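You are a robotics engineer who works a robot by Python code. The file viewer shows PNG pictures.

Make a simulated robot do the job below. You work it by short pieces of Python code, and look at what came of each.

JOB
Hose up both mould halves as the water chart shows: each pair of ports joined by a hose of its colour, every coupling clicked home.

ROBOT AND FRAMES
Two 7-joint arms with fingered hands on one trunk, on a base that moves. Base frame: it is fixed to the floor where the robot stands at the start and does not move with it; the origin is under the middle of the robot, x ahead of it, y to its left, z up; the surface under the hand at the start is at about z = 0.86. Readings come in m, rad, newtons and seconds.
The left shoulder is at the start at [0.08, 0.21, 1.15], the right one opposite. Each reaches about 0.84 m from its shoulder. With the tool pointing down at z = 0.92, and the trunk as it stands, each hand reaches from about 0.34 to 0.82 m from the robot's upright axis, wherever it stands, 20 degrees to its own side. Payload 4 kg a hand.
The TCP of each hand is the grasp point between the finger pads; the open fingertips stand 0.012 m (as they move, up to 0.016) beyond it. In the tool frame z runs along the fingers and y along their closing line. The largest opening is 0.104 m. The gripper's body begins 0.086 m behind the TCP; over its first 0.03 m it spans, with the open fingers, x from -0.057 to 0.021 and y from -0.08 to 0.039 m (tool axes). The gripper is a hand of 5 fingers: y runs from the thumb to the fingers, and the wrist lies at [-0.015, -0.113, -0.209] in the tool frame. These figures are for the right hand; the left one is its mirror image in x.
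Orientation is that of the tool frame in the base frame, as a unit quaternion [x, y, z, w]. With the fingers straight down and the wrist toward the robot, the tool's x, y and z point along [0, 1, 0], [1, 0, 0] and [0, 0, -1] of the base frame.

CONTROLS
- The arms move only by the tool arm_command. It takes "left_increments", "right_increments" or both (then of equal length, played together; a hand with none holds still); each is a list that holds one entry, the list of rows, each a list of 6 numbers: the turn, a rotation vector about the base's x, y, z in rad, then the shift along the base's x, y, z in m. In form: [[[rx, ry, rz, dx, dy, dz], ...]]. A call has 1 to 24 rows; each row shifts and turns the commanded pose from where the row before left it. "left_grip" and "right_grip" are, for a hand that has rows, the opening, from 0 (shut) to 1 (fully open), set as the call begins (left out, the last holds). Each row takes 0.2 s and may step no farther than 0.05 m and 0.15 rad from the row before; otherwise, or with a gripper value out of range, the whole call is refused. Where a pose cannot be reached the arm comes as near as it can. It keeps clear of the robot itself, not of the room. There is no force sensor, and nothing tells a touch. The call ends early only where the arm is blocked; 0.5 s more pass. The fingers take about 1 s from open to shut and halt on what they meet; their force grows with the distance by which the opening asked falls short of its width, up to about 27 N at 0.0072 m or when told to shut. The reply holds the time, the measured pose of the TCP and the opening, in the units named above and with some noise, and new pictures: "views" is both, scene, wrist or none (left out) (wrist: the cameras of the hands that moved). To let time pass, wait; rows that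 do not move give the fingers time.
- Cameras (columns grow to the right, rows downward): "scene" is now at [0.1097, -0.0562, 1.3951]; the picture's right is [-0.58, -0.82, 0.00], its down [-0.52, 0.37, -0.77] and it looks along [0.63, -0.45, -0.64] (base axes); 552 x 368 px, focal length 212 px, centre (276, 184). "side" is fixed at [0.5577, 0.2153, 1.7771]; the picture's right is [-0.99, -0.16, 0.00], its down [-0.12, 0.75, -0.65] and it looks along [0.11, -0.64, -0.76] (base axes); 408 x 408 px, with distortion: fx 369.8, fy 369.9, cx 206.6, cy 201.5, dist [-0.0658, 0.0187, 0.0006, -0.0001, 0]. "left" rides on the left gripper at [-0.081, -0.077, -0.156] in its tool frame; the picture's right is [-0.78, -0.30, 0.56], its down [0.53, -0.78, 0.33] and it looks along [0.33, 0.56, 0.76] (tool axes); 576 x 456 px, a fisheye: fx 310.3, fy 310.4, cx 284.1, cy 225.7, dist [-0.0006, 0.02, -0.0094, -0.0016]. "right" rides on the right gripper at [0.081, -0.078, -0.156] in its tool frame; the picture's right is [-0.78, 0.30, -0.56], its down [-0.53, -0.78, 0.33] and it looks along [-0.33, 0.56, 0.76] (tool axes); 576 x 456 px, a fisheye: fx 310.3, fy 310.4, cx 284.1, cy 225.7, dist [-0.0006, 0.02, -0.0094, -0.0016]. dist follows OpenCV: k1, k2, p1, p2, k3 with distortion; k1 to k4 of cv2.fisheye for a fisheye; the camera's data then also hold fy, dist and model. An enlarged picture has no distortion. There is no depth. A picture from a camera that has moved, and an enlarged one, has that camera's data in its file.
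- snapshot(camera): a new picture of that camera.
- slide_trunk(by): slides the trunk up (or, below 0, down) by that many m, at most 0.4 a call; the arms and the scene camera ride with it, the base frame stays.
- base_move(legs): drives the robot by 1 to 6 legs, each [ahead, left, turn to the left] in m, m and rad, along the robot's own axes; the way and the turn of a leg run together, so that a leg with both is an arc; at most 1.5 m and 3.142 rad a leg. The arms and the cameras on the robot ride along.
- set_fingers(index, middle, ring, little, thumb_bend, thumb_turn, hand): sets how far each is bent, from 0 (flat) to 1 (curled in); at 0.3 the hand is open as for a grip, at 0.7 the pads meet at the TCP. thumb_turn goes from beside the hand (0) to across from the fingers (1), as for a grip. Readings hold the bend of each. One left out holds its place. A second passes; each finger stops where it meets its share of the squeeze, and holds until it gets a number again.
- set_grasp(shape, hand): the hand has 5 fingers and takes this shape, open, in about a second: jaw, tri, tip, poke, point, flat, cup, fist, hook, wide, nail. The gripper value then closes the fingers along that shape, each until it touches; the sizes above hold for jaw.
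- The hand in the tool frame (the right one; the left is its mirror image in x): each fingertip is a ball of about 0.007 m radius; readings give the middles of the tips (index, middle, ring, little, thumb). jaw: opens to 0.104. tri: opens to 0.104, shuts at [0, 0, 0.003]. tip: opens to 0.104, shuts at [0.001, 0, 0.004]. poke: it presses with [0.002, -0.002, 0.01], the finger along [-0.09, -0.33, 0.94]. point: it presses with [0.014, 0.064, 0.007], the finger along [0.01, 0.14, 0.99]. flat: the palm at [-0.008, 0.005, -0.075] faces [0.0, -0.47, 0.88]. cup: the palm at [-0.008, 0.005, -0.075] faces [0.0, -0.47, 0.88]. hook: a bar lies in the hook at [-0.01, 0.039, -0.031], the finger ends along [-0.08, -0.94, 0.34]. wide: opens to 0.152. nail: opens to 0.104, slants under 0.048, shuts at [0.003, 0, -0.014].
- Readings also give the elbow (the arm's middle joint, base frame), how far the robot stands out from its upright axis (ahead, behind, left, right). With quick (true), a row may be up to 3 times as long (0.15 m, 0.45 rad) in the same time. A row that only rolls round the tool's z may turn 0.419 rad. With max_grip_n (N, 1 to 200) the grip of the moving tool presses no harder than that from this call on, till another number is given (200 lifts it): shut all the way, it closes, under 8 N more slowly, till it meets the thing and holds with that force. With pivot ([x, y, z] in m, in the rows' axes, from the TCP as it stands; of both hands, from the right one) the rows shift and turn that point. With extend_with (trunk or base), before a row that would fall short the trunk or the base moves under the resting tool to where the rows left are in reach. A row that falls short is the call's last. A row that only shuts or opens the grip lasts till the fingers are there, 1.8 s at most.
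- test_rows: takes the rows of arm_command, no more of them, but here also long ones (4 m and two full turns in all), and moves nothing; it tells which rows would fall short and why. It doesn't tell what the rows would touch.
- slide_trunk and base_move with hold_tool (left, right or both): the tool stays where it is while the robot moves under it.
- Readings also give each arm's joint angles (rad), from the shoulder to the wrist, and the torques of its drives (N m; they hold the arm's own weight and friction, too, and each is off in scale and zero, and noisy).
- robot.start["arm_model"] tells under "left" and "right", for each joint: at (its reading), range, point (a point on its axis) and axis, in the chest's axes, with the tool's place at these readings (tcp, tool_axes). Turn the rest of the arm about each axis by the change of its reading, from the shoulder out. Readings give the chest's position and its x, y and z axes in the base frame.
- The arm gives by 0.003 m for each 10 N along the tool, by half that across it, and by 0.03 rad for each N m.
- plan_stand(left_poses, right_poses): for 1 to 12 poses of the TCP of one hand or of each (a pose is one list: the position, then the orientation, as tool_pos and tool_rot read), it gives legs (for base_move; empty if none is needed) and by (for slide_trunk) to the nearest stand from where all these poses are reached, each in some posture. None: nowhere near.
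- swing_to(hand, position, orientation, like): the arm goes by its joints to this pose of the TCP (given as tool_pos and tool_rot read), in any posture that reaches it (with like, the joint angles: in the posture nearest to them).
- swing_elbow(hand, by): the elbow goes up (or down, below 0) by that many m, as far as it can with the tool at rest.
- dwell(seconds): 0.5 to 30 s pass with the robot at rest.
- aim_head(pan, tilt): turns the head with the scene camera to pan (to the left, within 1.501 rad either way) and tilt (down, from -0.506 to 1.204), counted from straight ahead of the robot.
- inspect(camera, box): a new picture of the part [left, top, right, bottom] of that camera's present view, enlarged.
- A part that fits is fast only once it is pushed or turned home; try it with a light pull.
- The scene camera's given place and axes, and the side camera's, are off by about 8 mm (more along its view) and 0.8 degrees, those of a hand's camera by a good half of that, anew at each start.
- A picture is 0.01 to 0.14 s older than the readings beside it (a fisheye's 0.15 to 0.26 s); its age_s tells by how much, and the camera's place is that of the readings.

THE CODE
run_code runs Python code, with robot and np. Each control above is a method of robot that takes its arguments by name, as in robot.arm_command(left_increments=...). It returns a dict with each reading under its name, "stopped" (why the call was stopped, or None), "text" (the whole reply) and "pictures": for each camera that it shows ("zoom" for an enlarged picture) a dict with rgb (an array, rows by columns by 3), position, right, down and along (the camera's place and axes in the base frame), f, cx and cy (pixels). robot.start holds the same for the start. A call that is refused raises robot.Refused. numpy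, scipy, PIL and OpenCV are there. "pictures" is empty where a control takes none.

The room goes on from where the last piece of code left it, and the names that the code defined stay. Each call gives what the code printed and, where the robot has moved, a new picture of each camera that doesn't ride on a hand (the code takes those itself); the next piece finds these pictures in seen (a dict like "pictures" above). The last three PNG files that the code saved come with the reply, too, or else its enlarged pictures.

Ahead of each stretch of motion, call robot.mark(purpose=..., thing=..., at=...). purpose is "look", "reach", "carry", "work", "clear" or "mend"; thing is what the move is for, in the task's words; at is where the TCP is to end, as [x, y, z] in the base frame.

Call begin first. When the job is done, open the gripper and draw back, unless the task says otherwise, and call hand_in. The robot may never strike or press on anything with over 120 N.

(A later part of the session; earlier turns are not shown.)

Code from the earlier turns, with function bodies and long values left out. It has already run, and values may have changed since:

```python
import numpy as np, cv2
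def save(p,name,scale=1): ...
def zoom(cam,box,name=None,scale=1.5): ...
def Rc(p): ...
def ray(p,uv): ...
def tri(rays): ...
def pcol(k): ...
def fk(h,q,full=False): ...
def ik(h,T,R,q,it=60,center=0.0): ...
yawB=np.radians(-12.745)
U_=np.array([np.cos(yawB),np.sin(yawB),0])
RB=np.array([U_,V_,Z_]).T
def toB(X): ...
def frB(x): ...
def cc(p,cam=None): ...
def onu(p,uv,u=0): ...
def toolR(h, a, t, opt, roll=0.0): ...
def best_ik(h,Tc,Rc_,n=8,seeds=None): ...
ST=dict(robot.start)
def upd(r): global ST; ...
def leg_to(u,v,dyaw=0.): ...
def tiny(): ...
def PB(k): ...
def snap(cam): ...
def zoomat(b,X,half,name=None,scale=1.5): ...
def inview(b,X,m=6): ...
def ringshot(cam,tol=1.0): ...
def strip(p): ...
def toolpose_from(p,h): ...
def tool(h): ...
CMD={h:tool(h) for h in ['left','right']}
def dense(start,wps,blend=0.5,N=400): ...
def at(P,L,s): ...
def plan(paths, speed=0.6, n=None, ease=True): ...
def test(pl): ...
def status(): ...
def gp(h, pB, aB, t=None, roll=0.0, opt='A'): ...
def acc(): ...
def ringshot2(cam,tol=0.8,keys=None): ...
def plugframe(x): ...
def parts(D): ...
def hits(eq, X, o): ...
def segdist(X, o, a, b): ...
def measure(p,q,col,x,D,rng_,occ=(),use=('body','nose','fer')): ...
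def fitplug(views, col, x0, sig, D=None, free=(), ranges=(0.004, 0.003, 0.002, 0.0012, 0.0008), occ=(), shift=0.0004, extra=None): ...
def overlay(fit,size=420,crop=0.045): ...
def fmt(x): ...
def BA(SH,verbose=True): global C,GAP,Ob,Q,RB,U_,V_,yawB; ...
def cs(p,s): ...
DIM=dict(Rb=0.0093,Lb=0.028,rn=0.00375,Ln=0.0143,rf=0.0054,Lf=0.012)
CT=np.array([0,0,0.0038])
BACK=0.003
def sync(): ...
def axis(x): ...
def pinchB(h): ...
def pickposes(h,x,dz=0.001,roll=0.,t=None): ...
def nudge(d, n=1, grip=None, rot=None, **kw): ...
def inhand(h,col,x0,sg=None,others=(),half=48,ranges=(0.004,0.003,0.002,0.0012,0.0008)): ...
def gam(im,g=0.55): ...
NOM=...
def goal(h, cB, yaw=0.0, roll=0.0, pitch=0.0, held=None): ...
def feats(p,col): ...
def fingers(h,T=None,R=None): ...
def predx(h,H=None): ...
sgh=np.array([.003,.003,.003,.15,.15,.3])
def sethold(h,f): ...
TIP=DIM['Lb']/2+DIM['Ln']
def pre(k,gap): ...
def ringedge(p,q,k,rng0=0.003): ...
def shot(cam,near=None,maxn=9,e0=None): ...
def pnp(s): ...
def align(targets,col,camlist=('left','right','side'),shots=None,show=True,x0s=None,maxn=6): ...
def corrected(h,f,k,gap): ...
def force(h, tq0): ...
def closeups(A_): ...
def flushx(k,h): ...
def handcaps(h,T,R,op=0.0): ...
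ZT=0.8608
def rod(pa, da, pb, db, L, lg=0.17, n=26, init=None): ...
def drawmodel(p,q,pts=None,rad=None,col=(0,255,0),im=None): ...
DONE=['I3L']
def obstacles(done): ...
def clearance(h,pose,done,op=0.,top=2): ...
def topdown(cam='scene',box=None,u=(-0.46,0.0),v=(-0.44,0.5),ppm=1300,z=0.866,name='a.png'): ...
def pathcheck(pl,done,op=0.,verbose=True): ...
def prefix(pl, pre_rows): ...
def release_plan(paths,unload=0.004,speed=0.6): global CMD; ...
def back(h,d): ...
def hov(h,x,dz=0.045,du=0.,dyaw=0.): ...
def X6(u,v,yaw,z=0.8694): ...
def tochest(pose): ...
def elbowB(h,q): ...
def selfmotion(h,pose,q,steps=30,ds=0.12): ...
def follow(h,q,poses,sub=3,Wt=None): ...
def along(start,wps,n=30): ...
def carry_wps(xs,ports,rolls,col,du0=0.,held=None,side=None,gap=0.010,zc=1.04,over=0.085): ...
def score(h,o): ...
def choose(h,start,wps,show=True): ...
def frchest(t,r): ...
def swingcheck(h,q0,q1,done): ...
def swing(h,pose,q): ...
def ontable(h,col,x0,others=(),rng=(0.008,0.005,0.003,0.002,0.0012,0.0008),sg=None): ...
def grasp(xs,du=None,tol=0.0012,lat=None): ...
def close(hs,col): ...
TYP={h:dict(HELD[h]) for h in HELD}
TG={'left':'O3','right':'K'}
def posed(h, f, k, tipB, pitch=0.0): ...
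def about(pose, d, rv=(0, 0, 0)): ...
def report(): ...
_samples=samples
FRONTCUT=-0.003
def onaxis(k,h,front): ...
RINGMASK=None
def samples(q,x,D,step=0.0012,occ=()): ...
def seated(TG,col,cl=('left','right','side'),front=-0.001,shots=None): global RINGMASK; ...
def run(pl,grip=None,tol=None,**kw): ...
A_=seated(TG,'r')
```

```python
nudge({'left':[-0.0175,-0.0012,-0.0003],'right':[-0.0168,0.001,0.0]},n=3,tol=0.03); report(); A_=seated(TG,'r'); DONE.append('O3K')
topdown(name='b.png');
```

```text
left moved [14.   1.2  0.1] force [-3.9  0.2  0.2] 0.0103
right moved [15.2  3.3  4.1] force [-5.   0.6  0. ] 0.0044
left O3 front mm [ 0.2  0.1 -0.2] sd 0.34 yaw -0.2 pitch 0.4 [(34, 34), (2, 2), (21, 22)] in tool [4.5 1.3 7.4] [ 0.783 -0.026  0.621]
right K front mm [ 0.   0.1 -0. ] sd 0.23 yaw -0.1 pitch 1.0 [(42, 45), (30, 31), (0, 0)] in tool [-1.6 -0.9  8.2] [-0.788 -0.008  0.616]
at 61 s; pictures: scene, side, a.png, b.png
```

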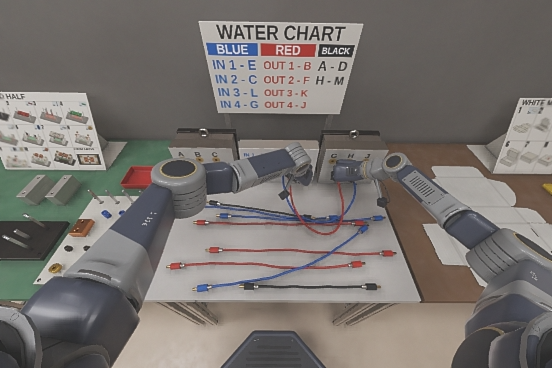

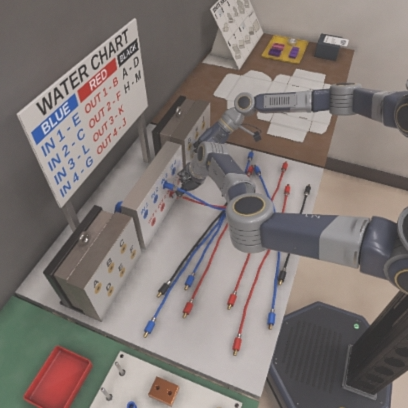

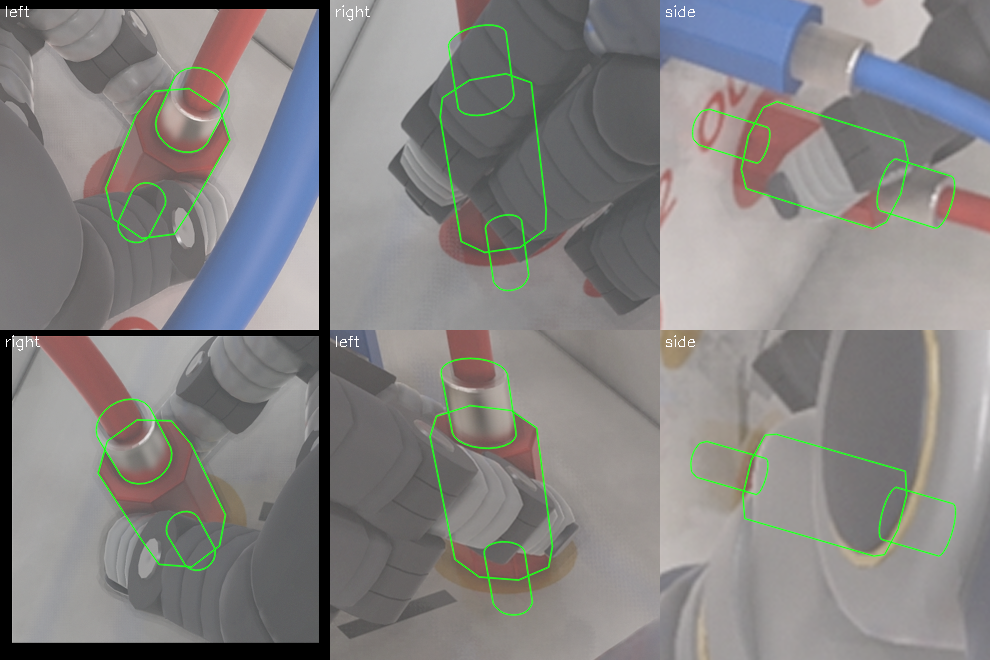

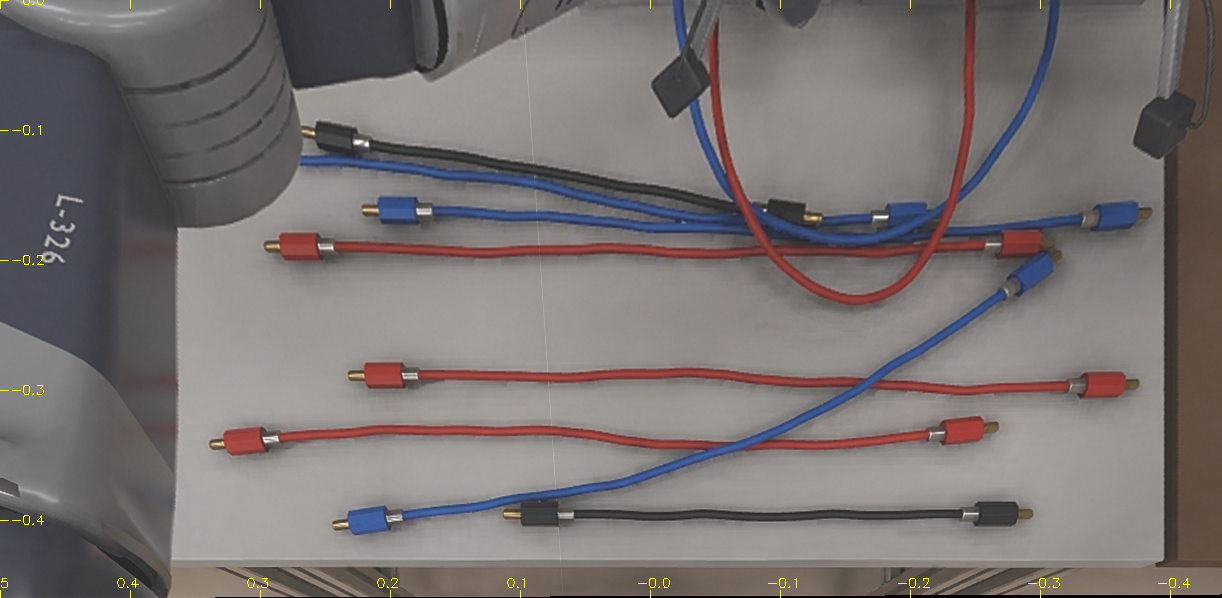

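```python
from contextlib import contextmanager
@contextmanager
def stand(u=None,v=None,z=None):
    global ST
    old=ST; c=toB(ST['chest position']); b=toB(np.r_[ST['robot x, y, heading'][:2],0])
    if u is not None: c[0]+=u-b[0]
    if v is not None: c[1]+=v-b[1]
    if z is not None: c[2]=z
    ST={**ST,'chest position':frB(c).tolist()}
    try: yield
    finally: ST=old
def postures(h,pose,n=5):
    q,e,mg=ik(h,*tochest(pose),[0.7,0.6,-1.3,1.5,-0.2,-1.2,0.4],it=150)
    if e>1e-3: return 'unreachable %.3f'%e
    S_=selfmotion(h,pose,q,24,0.12); r=sorted(((score(h,[(q,0)])['s'],i) for i,q in enumerate(S_)),reverse=True); q=S_[r[0][1]]
    return round(r[0][0],2),q.round(2).tolist(),elbowB(h,q).round(2).tolist()
for ub,vb in [(-0.693,0.0),(-0.69,-0.12),(-0.76,-0.12),(-0.83,-0.12)]:
    with stand(ub,vb):
        print(ub,vb)
        for nm,h,p in [('k2R','right',hov('right',X6(-0.395,-0.268,-90),0.0)),('k2R up','right',hov('right',X6(-0.395,-0.268,-90),0.06)),('k2L','left',hov('left',X6(-0.395,-0.03,90),0.0)),('k2L up','left',hov('left',X6(-0.395,-0.03,90),0.06)),('H','left',goal('left',pre('H',-0.027),held=TYP['left'])),('M','right',goal('right',pre('M',-0.027),held=TYP['right'])),('J','right',goal('right',pre('J',-0.027),held=TYP['right']))]:
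            print('  ',nm,postures(h,p))
p=zoom('side',[70,325,250,408],'a.png',2.2); p=zoom('scene',[40,160,180,290],'b.png',1.6)
```

```text
-0.693 0.0
   k2R unreachable 0.001
   k2R up (np.float64(0.05), [1.34, 0.79, -2.51, 2.26, -0.43, -1.93, 0.91], [-0.57, -0.43, 1.08])
   k2L (np.float64(0.01), [-1.24, 0.35, -0.08, 1.32, -0.87, -1.99, 0.83], [-0.58, 0.13, 0.99])
   k2L up (np.float64(-0.14), [-1.53, 0.42, 0.32, 1.46, -1.1, -2.01, 0.59], [-0.61, 0.1, 1.0])
   H unreachable 0.015
   M (np.float64(0.3), [0.36, 1.11, 0.65, 0.33, 0.31, -1.4, -2.57], [-0.36, -0.29, 1.13])
   J (np.float64(0.63), [0.59, 1.07, -0.53, 0.67, 1.29, -1.35, -2.17], [-0.41, -0.36, 1.12])
-0.69 -0.12
   k2R (np.float64(0.06), [1.26, 0.27, -2.51, 1.88, -0.74, -1.95, 0.81], [-0.59, -0.42, 1.0])
   k2R up unreachable 0.004
   k2L (np.float64(0.08), [1.28, 0.03, -2.49, 1.73, -0.9, -1.93, 0.73], [-0.61, 0.12, 0.98])
   k2L up (np.float64(0.21), [0.62, -0.32, -1.58, 1.88, -1.27, -1.75, 0.39], [-0.7, 0.05, 1.0])
   H (np.float64(0.45), [-0.09, 1.31, -1.45, 0.69, 1.53, -0.57, -1.19], [-0.32, 0.08, 1.2])
   M (np.float64(0.74), [0.51, 0.9, -0.66, 0.77, 1.3, -1.13, -2.1], [-0.42, -0.45, 1.08])
   J (np.float64(0.92), [0.61, 1.05, -0.98, 0.96, 1.48, -1.08, -1.84], [-0.41, -0.49, 1.12])
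-0.76 -0.12
   k2R (np.float64(0.18), [0.82, 0.28, -1.91, 1.77, -0.65, -1.83, 0.7], [-0.63, -0.41, 0.99])
   k2R up (np.float64(0.11), [0.64, 0.14, -1.59, 1.92, -0.81, -1.87, 0.43], [-0.66, -0.37, 0.98])
   k2L (np.float64(0.12), [0.12, 0.22, -1.26, 1.63, -0.71, -1.88, 0.71], [-0.62, 0.11, 0.99])
   k2L up (np.float64(0.12), [-1.72, 0.21, 0.86, 1.77, -1.1, -1.74, 0.33], [-0.7, 0.04, 0.99])
   H unreachable 0.015
   M unreachable 0.005
   J (np.float64(0.35), [0.05, 1.23, 0.74, 0.38, 0.18, -1.28, -2.3], [-0.4, -0.33, 1.17])
-0.83 -0.12
   k2R (np.float64(0.32), [0.13, 1.29, -2.23, 1.6, 0.63, -1.69, 1.6], [-0.46, -0.38, 1.21])
   k2R up (np.float64(0.32), [0.1, 1.52, -2.23, 1.74, 0.83, -1.69, 1.64], [-0.45, -0.38, 1.28])
   k2L (np.float64(0.33), [-0.09, 1.32, -2.21, 1.47, 0.79, -1.68, 1.64], [-0.45, 0.08, 1.22])
   k2L up (np.float64(0.18), [-0.34, 0.33, -0.58, 1.61, -0.76, -1.83, 0.43], [-0.67, 0.07, 0.99])
   H unreachable 0.079
   M unreachable 0.066
   J unreachable 0.045
at 61 s; pictures: a.png, b.png
```

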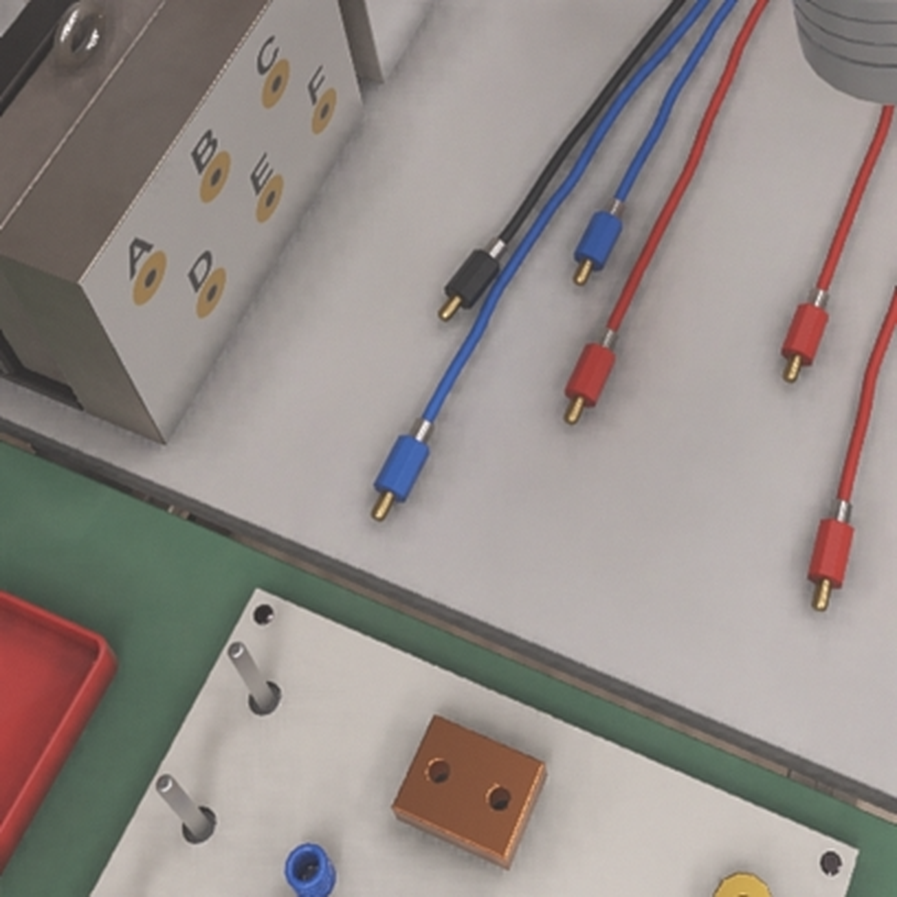

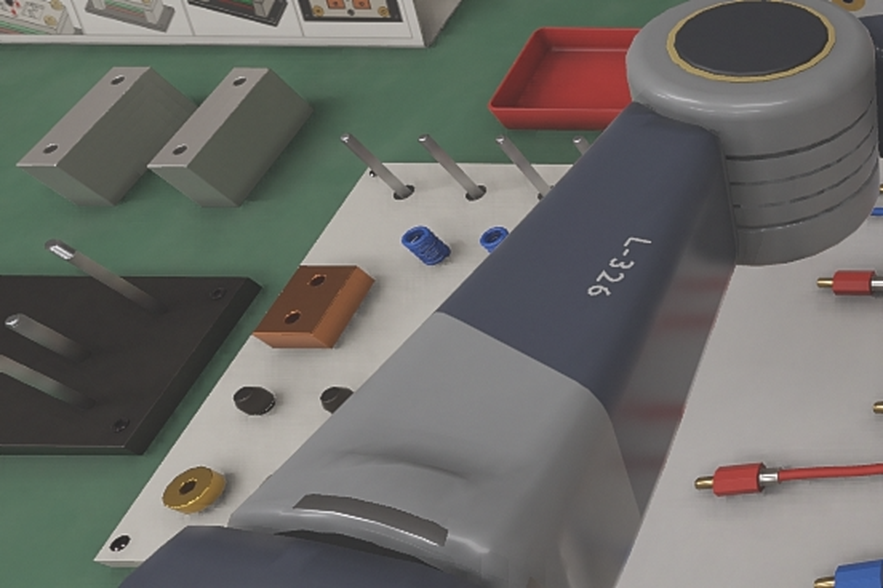

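```python
for ub,vb,zc in [(-0.66,-0.15,1.36),(-0.69,-0.15,1.36),(-0.66,-0.15,1.42),(-0.72,-0.18,1.33),(-0.69,-0.15,1.44)]:
    with stand(ub,vb,zc):
        print(ub,vb,zc)
        for nm,h,p in [('k2R','right',hov('right',X6(-0.395,-0.268,-90),0.0)),('k2R up','right',hov('right',X6(-0.395,-0.268,-90),0.06)),('k2L','left',hov('left',X6(-0.395,-0.03,90),0.0)),('k2L up','left',hov('left',X6(-0.395,-0.03,90),0.06)),('H','left',goal('left',pre('H',-0.027),held=TYP['left'])),('M','right',goal('right',pre('M',-0.027),held=TYP['right']))]:
            print('  ',nm,postures(h,p))
tiny()
```

```text
-0.66 -0.15 1.36
   k2R (np.float64(0.1), [0.98, 0.23, -2.43, 1.58, -0.63, -1.9, 1.13], [-0.54, -0.44, 1.07])
   k2R up (np.float64(0.0), [1.17, 0.19, -2.55, 1.78, -0.75, -2.01, 0.92], [-0.56, -0.43, 1.07])
   k2L (np.float64(0.09), [0.97, 0.25, -2.44, 1.59, -0.61, -1.91, 1.15], [-0.54, 0.14, 1.07])
   k2L up unreachable 0.001
   H (np.float64(0.53), [-0.04, 0.96, -1.02, 0.81, 1.07, -0.63, -1.29], [-0.34, 0.07, 1.18])
   M (np.float64(-0.66), [0.56, 1.28, -2.23, 0.77, 0.01, 0.56, 0.47], [-0.34, -0.53, 1.28])
-0.69 -0.15 1.36
   k2R (np.float64(0.2), [-0.2, 1.03, -2.36, 1.55, 0.71, -1.8, 2.03], [-0.35, -0.32, 1.22])
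   k2R up (np.float64(0.1), [1.22, 0.16, -2.47, 1.75, -0.79, -1.91, 0.82], [-0.6, -0.42, 1.07])
   k2L (np.float64(0.18), [-0.2, 1.04, -2.38, 1.56, 0.72, -1.8, 2.05], [-0.34, 0.02, 1.22])
   k2L up (np.float64(0.09), [1.2, 0.18, -2.45, 1.76, -0.77, -1.92, 0.84], [-0.59, 0.13, 1.07])
   H (np.float64(0.44), [-0.09, 1.1, -1.2, 0.59, 1.44, -0.54, -1.45], [-0.34, 0.05, 1.22])
   M (np.float64(-0.78), [0.46, 1.23, -2.17, 0.55, -0.04, 0.68, 0.53], [-0.36, -0.5, 1.27])
-0.66 -0.15 1.42
   k2R (np.float64(0.24), [0.8, 0.21, -2.31, 1.35, -0.57, -1.77, 1.28], [-0.54, -0.43, 1.13])
   k2R up (np.float64(0.1), [0.98, 0.23, -2.43, 1.58, -0.63, -1.9, 1.13], [-0.54, -0.44, 1.13])
   k2L (np.float64(0.22), [0.79, 0.23, -2.32, 1.36, -0.54, -1.78, 1.3], [-0.53, 0.13, 1.13])
   k2L up (np.float64(0.09), [0.97, 0.25, -2.44, 1.59, -0.61, -1.91, 1.15], [-0.54, 0.14, 1.13])
   H (np.float64(-0.28), [-0.14, 1.28, -2.26, 0.61, -0.01, 0.18, 0.98], [-0.29, 0.03, 1.35])
   M (np.float64(-0.76), [0.46, 1.09, -2.16, 0.49, 0.01, 0.66, 0.38], [-0.34, -0.5, 1.29])
-0.72 -0.18 1.33
   k2R (np.float64(0.39), [0.62, -0.17, -1.54, 1.54, -1.08, -1.59, 0.69], [-0.69, -0.38, 1.03])
   k2R up (np.float64(0.17), [-1.66, 0.05, 0.59, 1.71, -0.96, -1.84, 0.6], [-0.65, -0.39, 1.03])
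   k2L (np.float64(0.2), [1.17, 0.28, -2.37, 1.7, -0.68, -1.79, 0.9], [-0.61, 0.12, 1.05])
   k2L up (np.float64(0.13), [1.3, 0.22, -2.4, 1.88, -0.78, -1.87, 0.68], [-0.63, 0.11, 1.04])
   H (np.float64(0.48), [-0.06, 1.16, -1.15, 0.52, 1.53, -0.63, -1.59], [-0.36, 0.03, 1.2])
   M (np.float64(-0.8), [0.34, 1.28, -2.21, 0.46, 0.01, 0.7, 0.62], [-0.37, -0.5, 1.26])
-0.69 -0.15 1.44
   k2R (np.float64(0.38), [0.81, 0.14, -2.15, 1.23, -0.68, -1.62, 1.21], [-0.58, -0.41, 1.14])
   k2R up (np.float64(0.24), [0.98, 0.19, -2.31, 1.48, -0.68, -1.77, 1.07], [-0.58, -0.43, 1.15])
   k2L (np.float64(0.37), [0.82, 0.17, -2.19, 1.25, -0.65, -1.64, 1.22], [-0.58, 0.12, 1.15])
   k2L up (np.float64(0.23), [1.0, 0.21, -2.34, 1.49, -0.66, -1.78, 1.09], [-0.58, 0.13, 1.15])
   H (np.float64(-0.51), [-0.31, 1.14, -2.19, 0.17, 0.01, 0.41, 0.93], [-0.34, -0.01, 1.32])
   M unreachable 0.009
at 61 s; pictures: t.png
```

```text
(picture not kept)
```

```python
def relsync():
    for h in CMD: T,R=tool(h); CMD[h]=(T-U_*0.003,R)
relsync()
pl=release_plan({'left':[back('left',[-0.012,-0.013,0.035]),back('left',[-0.035,-0.018,0.10]),goal('left',[-0.12,0.0,1.04],25,-10,held=NOM['left'])],
                 'right':[back('right',[-0.015,0,0.035]),back('right',[-0.04,0,0.08]),goal('right',[-0.13,-0.2,1.01],-35,held=NOM['right'])]})
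pathcheck(pl,DONE,1); r=test(pl); print(r['text'][:120])
xk={'right':X6(-0.396,-0.267,-90),'left':X6(-0.396,-0.005,90)}
qs={h:follow(h,ST[h+'_joint angles'],pl[h][1])[-1][0] for h in pl}; b0=toB(np.r_[ST['robot x, y, heading'][:2],0])
for ub in (-0.83,-0.86,-0.89):
  with stand(ub,-0.12):
    d=RB@np.array([ub-b0[0],-0.12-b0[1],0])
    for h in pl:
        st=(pl[h][1][-1][0]+d,pl[h][1][-1][1]); print(ub,h,score(h,follow(h,qs[h],along(st,[hov(h,xk[h],0.06),hov(h,xk[h],0)]))))
tiny()
```

```text
left 15 rows [(4, 'plug O3', 'index', 2), (5, 'hose I3L', 'thumb', 0), (8, 'plug I3', 'thumb', 4), (10, 'face', 'little', 0)]
right 15 rows [(6, 'face', 'little', 0), (7, 'plug K', 'index', 0), (15, 'plug L', 'thumb', 0), (21, 'hose O3K', 'index', 0)]
hands apart 68
every row is in reach
left fingertips at the last pose, as now bent (base frame): [[0.681, -0.488, 1.036], [0.647, -0.49
-0.83 left {'s': np.float64(0.003812293453915784), 'mg': np.float64(0.0), 'j6': np.float64(1.19), 'elz': np.float64(1.11), 'inn': np.float64(0.28), 'err': np.float64(0.0), 'qend': array([ 0.22,  0.93, -1.86,  1.54,  0.19, -1.88,  1.24])}
-0.83 right {'s': np.float64(0.04827932995314745), 'mg': np.float64(0.05), 'j6': np.float64(0.92), 'elz': np.float64(1.03), 'inn': np.float64(0.3), 'err': np.float64(0.0), 'qend': array([ 0.45,  0.58, -1.65,  1.6 , -0.31, -1.82,  0.84])}
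-0.86 left {'s': np.float64(0.07937441440849709), 'mg': np.float64(0.08), 'j6': np.float64(1.19), 'elz': np.float64(1.11), 'inn': np.float64(0.28), 'err': np.float64(0.0), 'qend': array([ 0.2 ,  0.96, -1.83,  1.45,  0.21, -1.81,  1.19])}
-0.86 right {'s': np.float64(0.10602211441305887), 'mg': np.float64(0.11), 'j6': np.float64(0.92), 'elz': np.float64(1.04), 'inn': np.float64(0.3), 'err': np.float64(0.0), 'qend': array([ 0.39,  0.64, -1.58,  1.52, -0.24, -1.77,  0.84])}
-0.89 left {'s': np.float64(0.15527251799741432), 'mg': np.float64(0.16), 'j6': np.float64(1.19), 'elz': np.float64(1.12), 'inn': np.float64(0.27), 'err': np.float64(0.0), 'qend': array([ 0.18,  0.99, -1.79,  1.36,  0.22, -1.73,  1.15])}
-0.89 right {'s': np.float64(0.1681293702681578), 'mg': np.float64(0.17), 'j6': np.float64(0.92), 'elz': np.float64(1.05), 'inn': np.float64(0.29), 'err': np.float64(0.0), 'qend': array([ 0.33,  0.71, -1.52,  1.42, -0.18, -1.71,  0.84])}
at 61 s; pictures: scene, side, t.png
```

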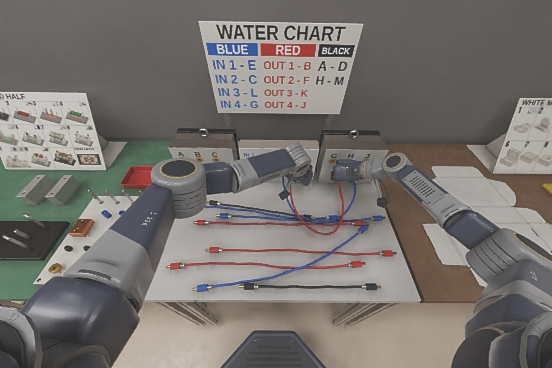

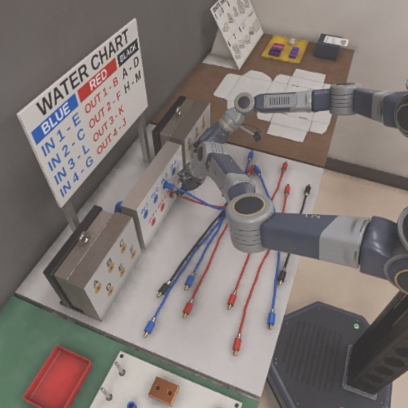

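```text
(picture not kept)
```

```python
def goto(u,v):
    r=upd(robot.base_move(legs=[leg_to(u,v)])); sync(); print('base',toB(np.r_[ST['robot x, y, heading'][:2],0])[:2],round(np.degrees(ST['robot x, y, heading'][2]-yawB),2))
def go(paths,speed=0.6,grip=None,op=1,check=True,**kw):
    pl=plan(paths,speed=speed); pathcheck(pl,DONE,op); t=test(pl)['text']
    if 'every row is in reach' not in t: print(t[:500]); raise RuntimeError('not in reach')
    return run(pl,grip=grip,**kw)
robot.mark(purpose='clear',thing='red couplings at OUT 3 and K',at=pl['right'][1][-1][0].tolist())
run(pl,grip={'left':0.31,'right':0.31})
robot.mark(purpose='reach',thing='right coupling of the front black hose',at=frB(xk['right'][:3]).tolist())
goto(-0.89,-0.13)
go({'left':[hov('left',X6(-0.37,0.09,70),0.10)],'right':[hov('right',xk['right'],0.045)]}); status()
fR=ontable('right','k',xk['right']); save(gam(overlay(fR,450,0.04),0.7),'a.png'); topdown(name='b.png');
```

```text
base [-0.8855 -0.1279] 0.06
left 13 rows [(133, 'table', 'middle', 12), (150, 'hose I3L', 'index', 3), (168, 'hose O3K', 'index', 4), (283, 'plug I3', 'index', 5)]
right 13 rows [(78, 'table', 'middle', 12), (155, 'hose O3K', 'index', 12), (164, 'hose I3L', 'index', 12), (290, 'plug L', 'index', 0)]
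hands apart 28
left tcp [-0.3717  0.0851  0.9724] err mm [0.2 0.2 0.1] rot err deg [ 0.05 -0.13 -0.15] w 0.0321 elbow [-0.62  0.29  1.19] q [ 0.76  1.23 -1.87  1.87  0.22 -1.46  0.75]
right tcp [-0.3964 -0.2613  0.9175] err mm [-0.4  0.2  0.2] rot err deg [-0.01  0.19  0.11] w 0.0328 elbow [-0.62 -0.42  1.06] q [ 0.3   0.76 -1.46  1.52 -0.14 -1.82  0.77]
right u -0.3968 v -0.2676 z 0.8679 yaw -90.1 pitch 0.2 roll -7.5 [(70, 80)] [-0.  0.]
at 71 s; pictures: scene, side, a.png, b.png
```

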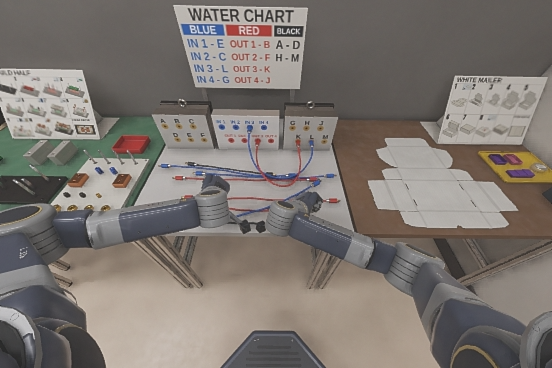

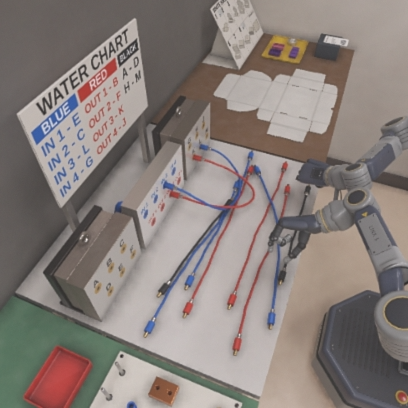

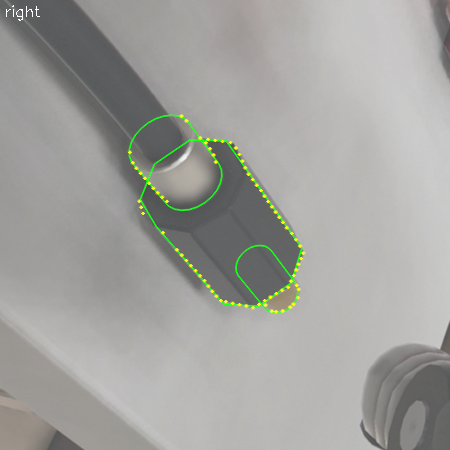

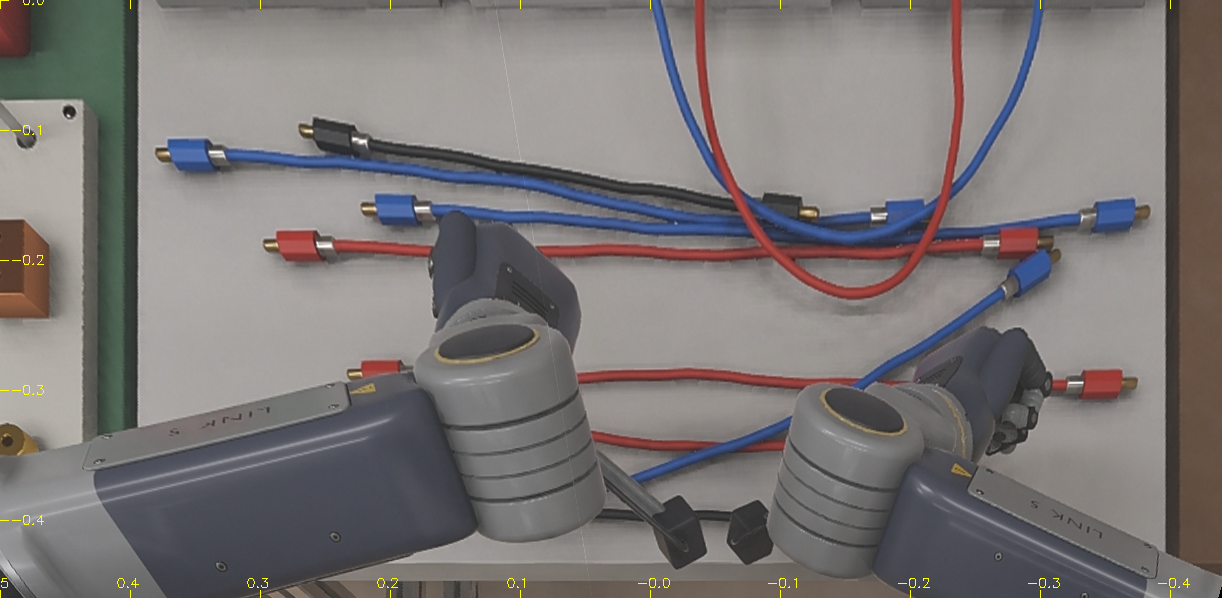

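```python
_feats=feats
def feats(p,col):
    if col!='k': return _feats(p,col)
    if 'FK' not in p:
        F=dict(_feats(p,'b')); f=cv2.GaussianBlur(p['rgb'].astype(np.float32),(0,0),1.2); lum=f.max(2); lg=-np.log(lum+10)
        F['body']=(2.5*(lg-0.6*cv2.GaussianBlur(lg,(0,0),6))+0.5*np.clip((95-lum)/30,0,1)).astype(np.float32); p['FK']=F
    return p['FK']
sgt=np.array([.006,.006,.001,.15,.03,.06])
fR=ontable('right','k',xk['right']); save(gam(overlay(fR,520,0.03),0.6),'a.png')
```

```text
right u -0.3967 v -0.2679 z 0.8677 yaw -90.3 pitch 0.2 roll -7.4 [(78, 86)] [-0.  0.]
at 71 s; pictures: a.png
```

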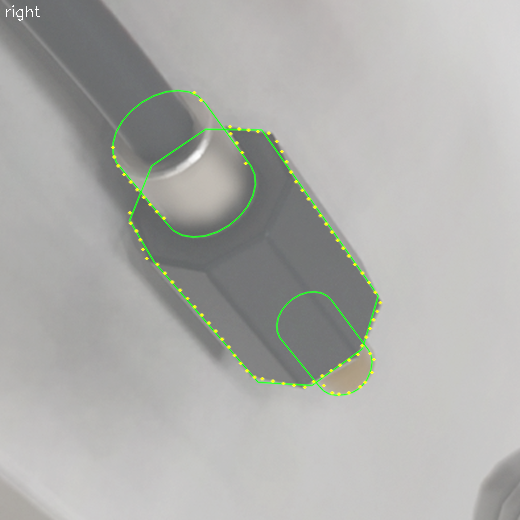

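```python
sgk=np.array([.006,.006,.00005,.15,.005,.005])
fR=ontable('right','k',xk['right'],sg=sgk); xR=fR['x']
def grasp(xs,du=None,tol=0.0009,lat=None,dz=-0.0002):
    sync(); du=du or {}; lat=lat or {}; tg={}; paths={}
    for h,x in xs.items():
        a=axis(x); p=x[:3]-a*BACK+[0,0,dz]; tg[h]=(p,a); d=du.get(h,0.); l=lat.get(h,0.)
        paths[h]=[gp(h,p+[d*0.85+l,0,0.028],a),gp(h,p+[d*0.35+l,0,0.012],a),gp(h,p+[l,0,0],a)]
        if toB(CMD[h][0])[2]<p[2]+0.036: paths[h]=paths[h][1:]
    pl=plan(paths,speed=0.28); run(pl); fix={}
    for h,(p,a) in tg.items():
        T,R=tool(h); e=toB(T+R@CT)-p-[lat.get(h,0.),0,0]; print(h,'pinch error mm',(e*1000).round(1))
        if abs(e[2])>tol or abs(e@a)>0.002 or np.linalg.norm(e[:2])>0.0035: fix[h]=-e
    if fix: nudge(fix); print('corrected',list(fix))
def peek(hs,name='b.png'):
    ims=[]
    for h in hs:
        b=snap(h); T,R=toolpose_from(b,h); ims.append(gam(zoomat(b,T,80)['rgb'],0.7))
    save(np.hstack(ims),name,0.7)
grasp({'right':xR}); G=close(['right'],'k')
```

```text
right u -0.3976 v -0.2656 z 0.8694 yaw -89.6 pitch -0.2 roll -0.2 [(70, 83)] [-0. -0.]
right pinch error mm [1.  1.6 0.4]
right w 0.0183 u -0.3971 v -0.2632 z 0.8700 yaw -89.3 pitch -0.5 roll -0.2 [(52, 53)] in tool [-1.6 -0.7  5.3] [-0.76   0.008  0.65 ]
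at 73 s; pictures: scene, side, a.png
```

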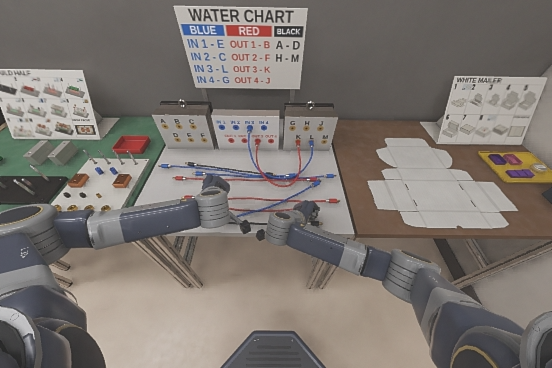

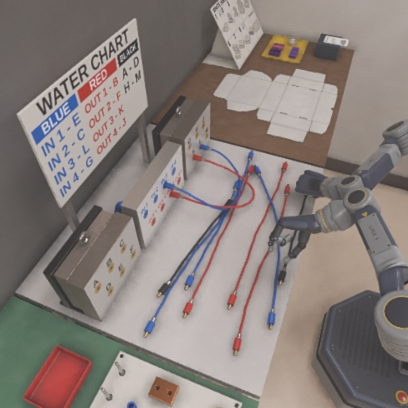

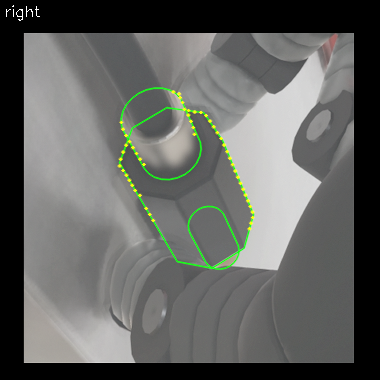

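```python
def tipsrel(h,f):
    print(h,'w',ST[h+'_grip_width'],ST[h+'_bend'],ST[h+'_fingertips'][0],ST[h+'_fingertips'][4],'tips from plug',[((q_-f['x'][:3])*1000).round(1) for q_ in pinchB(h)],'height',[round((q_[2]-ZT)*1000,1) for q_ in pinchB(h)])
tipsrel('right',G['right'])
f=dict(G['right']); b=snap('left'); p=zoomat(b,frB(f['x'][:3]),48); b2=snap('right'); p2=zoomat(b2,frB(f['x'][:3]),48)
save(np.hstack([gam(p['rgb'],0.6),gam(p2['rgb'],0.6)]),'a.png')
```

```text
right w 0.0183 [0.62, 0.93, 0.95, 0.96, 0.62, 1.0] [-0.0012, 0.0163, 0.0057] [-0.0005, -0.0173, 0.0025] tips from plug [array([17. ,  0.1, -0.4]), array([-16.6,   2.6,   1.3])] height [np.float64(8.8), np.float64(10.5)]
at 73 s; pictures: a.png
```

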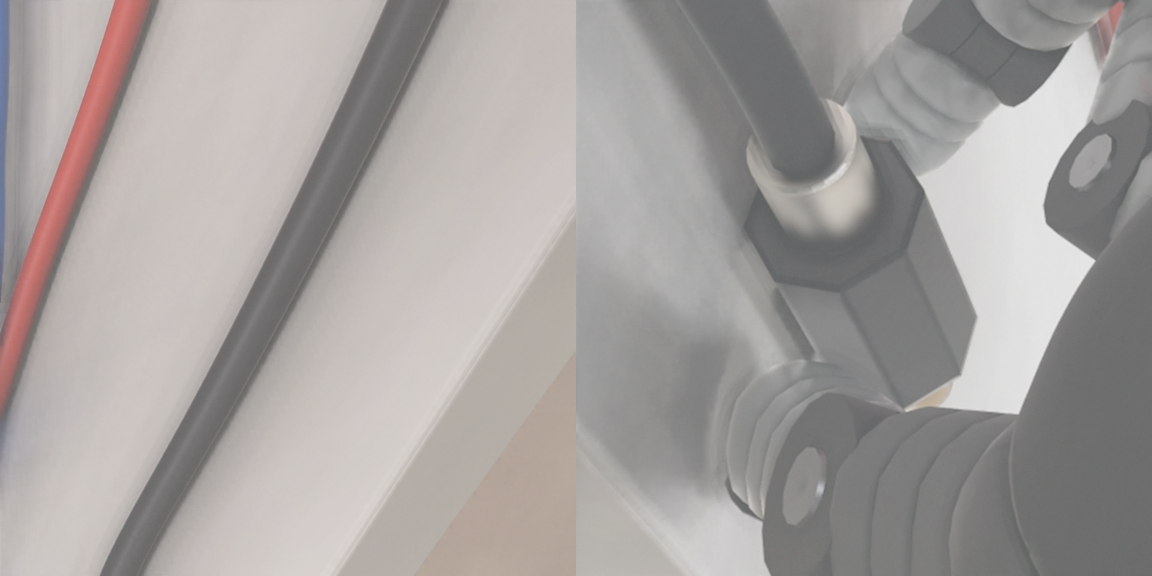

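```python
upd(robot.dwell(seconds=0.5))
f=inhand('right','k',predx('right'),sgh); G['right']=f; sethold('right',f); tipsrel('right',f); print(fmt(f['x']),(f['ct']*1000).round(1),f['Rt'][:,0]); save(gam(overlay(f,420,0.035),0.65),'a.png')
```

```text
right w 0.0128 [0.65, 0.94, 0.96, 0.97, 0.64, 1.0] [0.0006, 0.0113, 0.0045] [0.0003, -0.0146, 0.0018] tips from plug [array([13.3,  2.2, -0.6]), array([-12.6,   3.7,   1.5])] height [np.float64(8.4), np.float64(10.5)]
u -0.3978 v -0.2627 z 0.8698 yaw -90.6 pitch 0.3 roll -1.0 [-1.5 -2.   5.4] [-0.7675 -0.0112  0.641 ]
at 73 s; pictures: scene, side, a.png
```

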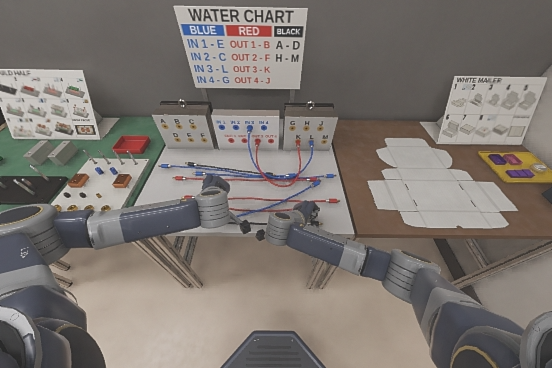

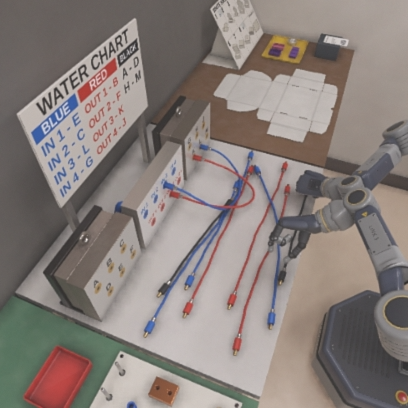

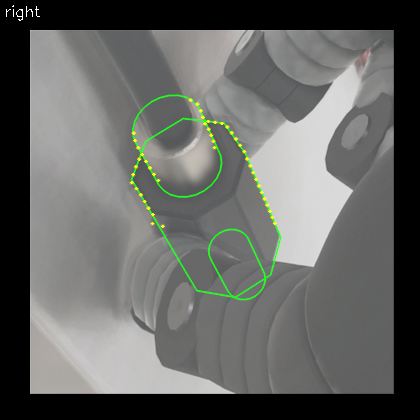

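```python
def close(hs,col):
    nudge({h:[0,0,0] for h in hs},n=3,grip={h:0 for h in hs}); ims=[]; out={}
    for h in hs:
        f=inhand(h,col,predx(h,NOM[h]),sgh); out[h]=f; sethold(h,f); print(h,fmt(f['x']),f['inl'],'in tool',(f['ct']*1000).round(1),f['Rt'][:,0].round(3)); tipsrel(h,f); ims.append(gam(overlay(f,340,0.035),0.7))
    save(np.hstack(ims),'a.png'); return out
sync(); xt=X6(-0.393,-0.008,90)
robot.mark(purpose='carry',thing='black hose, to free its other end',at=frB([-0.38,-0.365,0.915]).tolist())
go({'right':[goal('right',[-0.392,-0.285,0.89],-90),goal('right',[-0.384,-0.345,0.905],-84),goal('right',[-0.378,-0.365,0.91],-68)],
    'left':[hov('left',X6(-0.375,0.08,75),0.09),hov('left',X6(-0.388,0.02,85),0.06),hov('left',xt,0.045)]},speed=0.4); status()
topdown(name='b.png'); fL=ontable('left','k',xt,sg=sgk*[2,2,1,1,1,1]); save(gam(overlay(fL,420,0.04),0.65),'a.png')
```

```text
right 12 rows [(37, 'table', 'middle', 0), (141, 'hose O3K', 'index', 0), (158, 'hose I3L', 'index', 0), (303, 'plug L', 'index', 5)]
left 12 rows [(78, 'table', 'middle', 11), (151, 'hose O3K', 'index', 11), (161, 'hose I3L', 'index', 11), (305, 'plug I3', 'index', 2)]
hands apart -8
left tcp [-0.3911 -0.0141  0.9159] err mm [ 1.9 -0.7 -1.4] rot err deg [-0.01  0.    0.14] w 0.0321 elbow [-0.57  0.16  1.12] q [ 0.22  1.   -1.69  1.46  0.18 -1.82  1.04]
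right tcp [-0.3809 -0.362   0.9118] err mm [-3.  -2.  -1.4] rot err deg [0.25 0.6  0.22] w 0.01 elbow [-0.7  -0.54  1.09] q [ 1.    0.85 -1.85  1.79 -0.08 -1.26  0.45]
left u -0.3898 v -0.0025 z 0.8694 yaw 105.3 pitch -0.0 roll -0.1 [(27, 29)] [ 0. -0.]
at 81 s; pictures: scene, side, b.png, a.png
```

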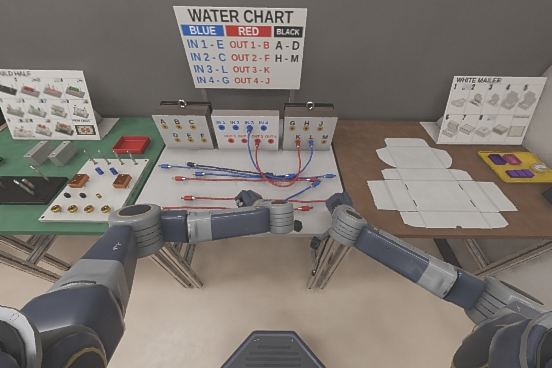

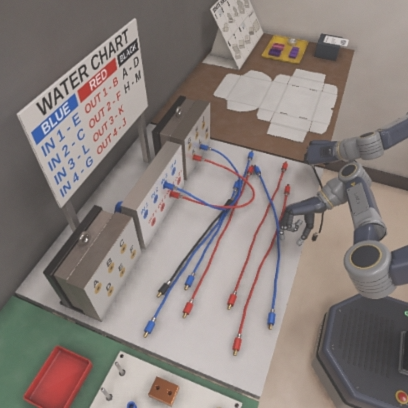

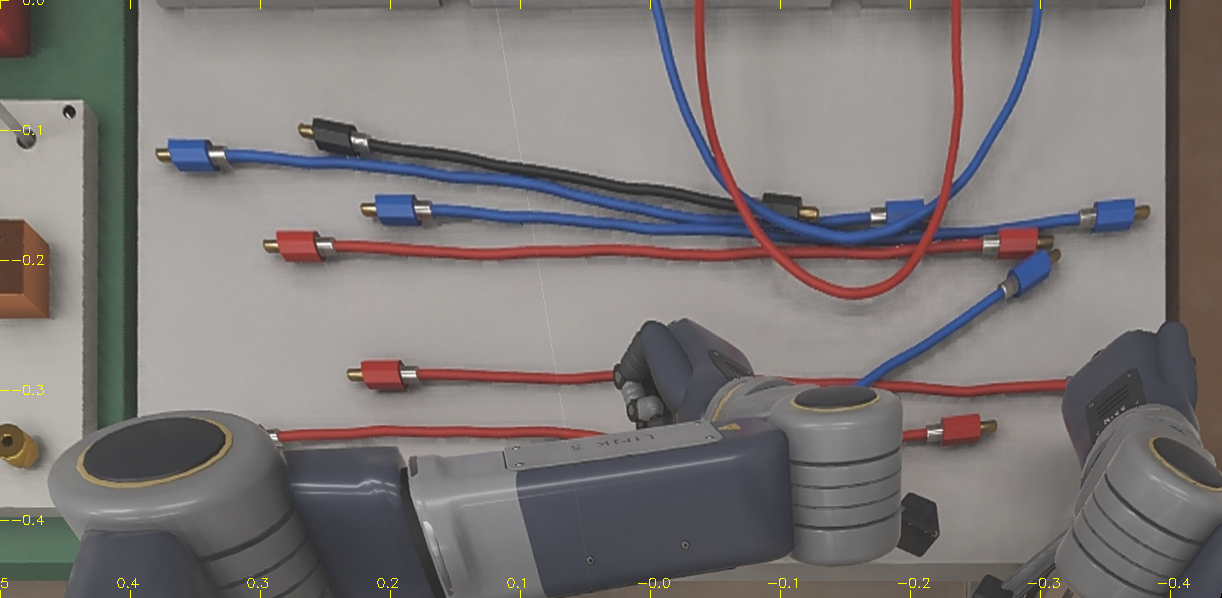

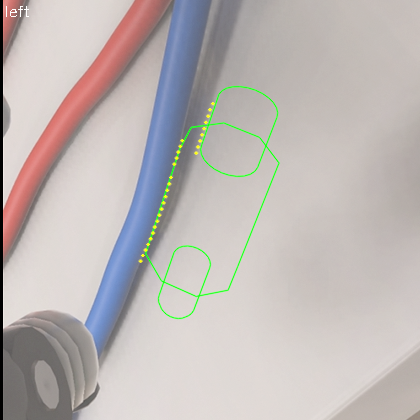

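```python
PSD=zoom('side',[270,130,390,250],'a.png',1.8); PSD['cam']='side'
PSC=zoom('scene',[270,190,390,300],'b.png',1.6); PSC['cam']='scene'
bl,br=snap('left'),snap('right'); save(np.hstack([bl['rgb'],br['rgb']]),'c.png',1.2)
```

```text
at 85 s; pictures: a.png, b.png, c.png
```

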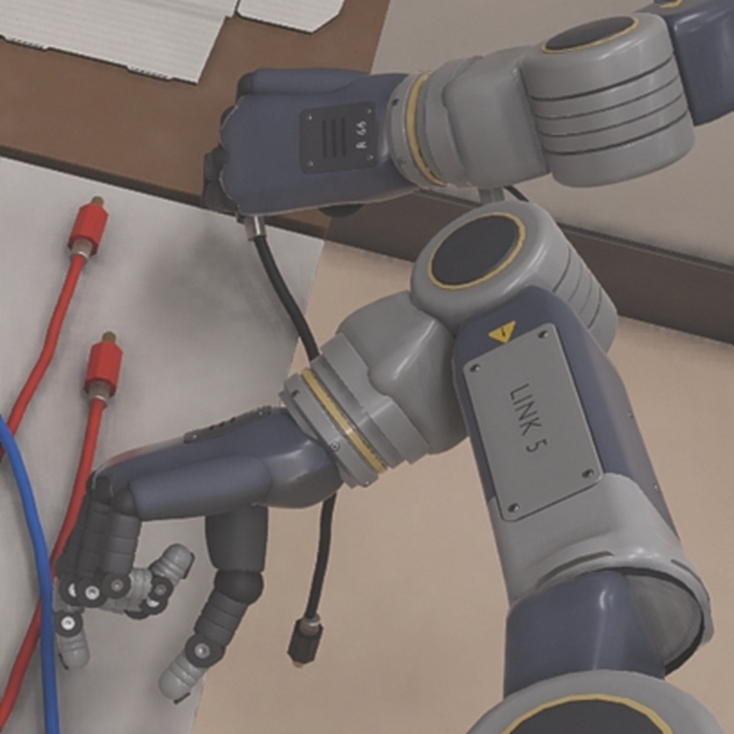

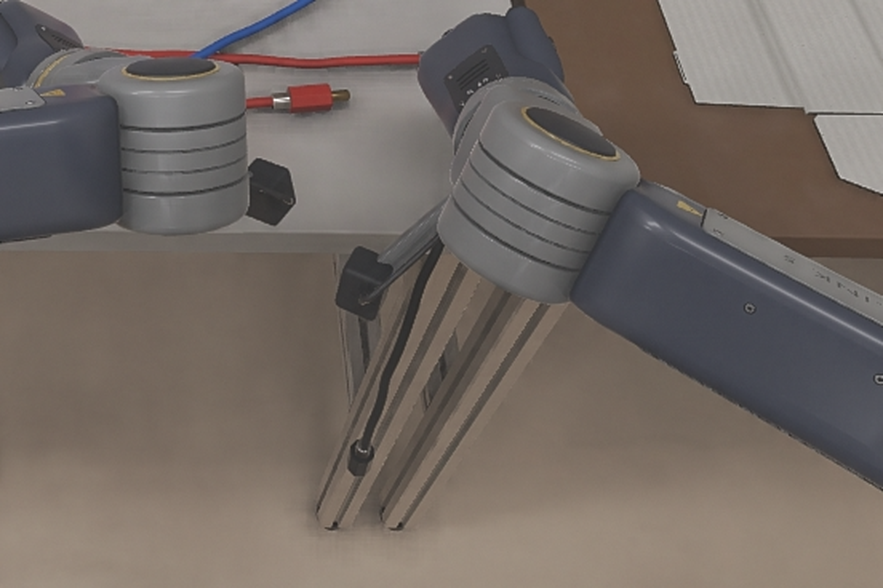

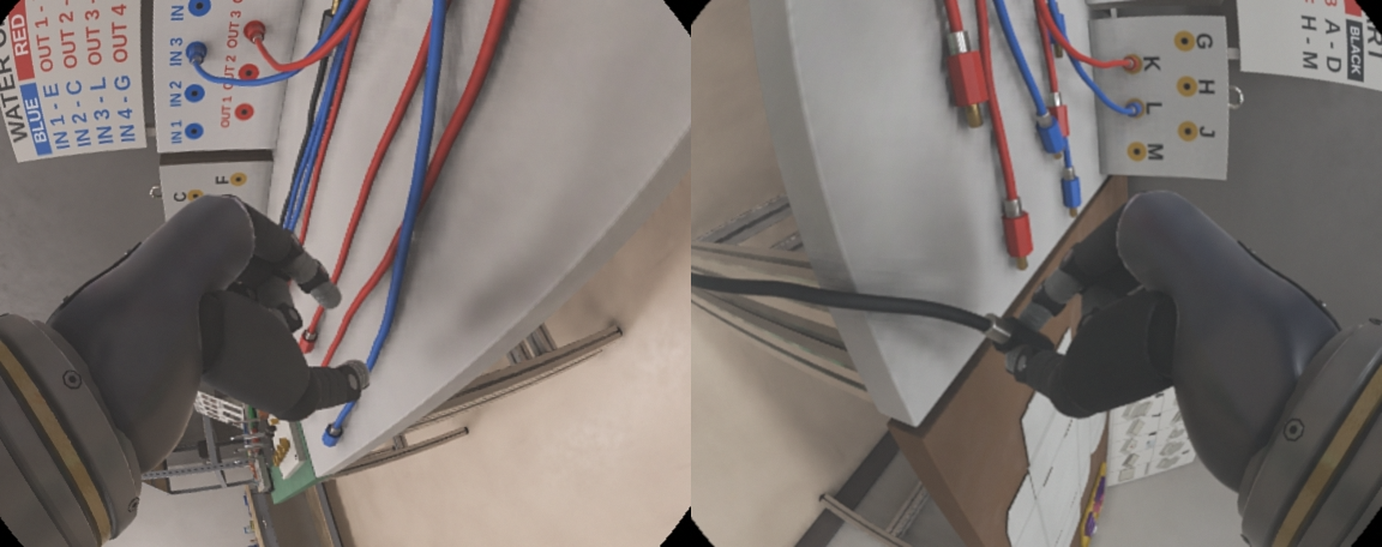

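```python
X,e=tri([ray(cc(PSD),np.array([305,640])/1.8),ray(cc(PSC),np.array([361,460])/1.6)]); print('tail',toB(X),e)
x0=predx('right'); best=None
for dp in (0.15,0.3,0.45,0.6):
    x=x0.copy(); x[4]+=dp; f=inhand('right','k',x,sgh); print(fmt(f['x']),f['inl'],(f['ct']*1000).round(1),f['Rt'][:,0])
    if best is None or f['inl'][0][0]>best['inl'][0][0]: best=f
tipsrel('right',best); save(gam(overlay(best,560,0.035),0.6),'a.png')
```

```text
tail [-0.4943 -0.2937  0.6197] [0.001 0.001]
u -0.3796 v -0.3679 z 0.9075 yaw -63.2 pitch 9.1 roll -5.6 [(20, 25)] [-1.8 -0.9  7.1] [-0.8619  0.0661  0.5028]
u -0.3809 v -0.3718 z 0.9105 yaw -74.0 pitch 24.9 roll 3.7 [(20, 28)] [-6.  -3.6  6.8] [-0.9627 -0.112   0.2464]
u -0.3814 v -0.3716 z 0.9107 yaw -79.4 pitch 31.1 roll 6.6 [(18, 29)] [-5.9 -4.   6.4] [-0.9733 -0.187   0.1328]
u -0.3811 v -0.3694 z 0.9056 yaw -59.1 pitch 24.1 roll -7.1 [(48, 49)] [-1.2 -2.8  9.1] [-0.9583  0.1234  0.2579]
right w 0.01 [0.68, 1.0, 1.0, 1.0, 0.65, 1.0] [0.0013, 0.0092, 0.0048] [-0.0003, -0.0138, 0.0036] tips from plug [array([9.3, 9. , 1.6]), array([-11.7,  -0.4,   3.7])] height [np.float64(46.5), np.float64(48.6)]
at 89 s; pictures: a.png
```

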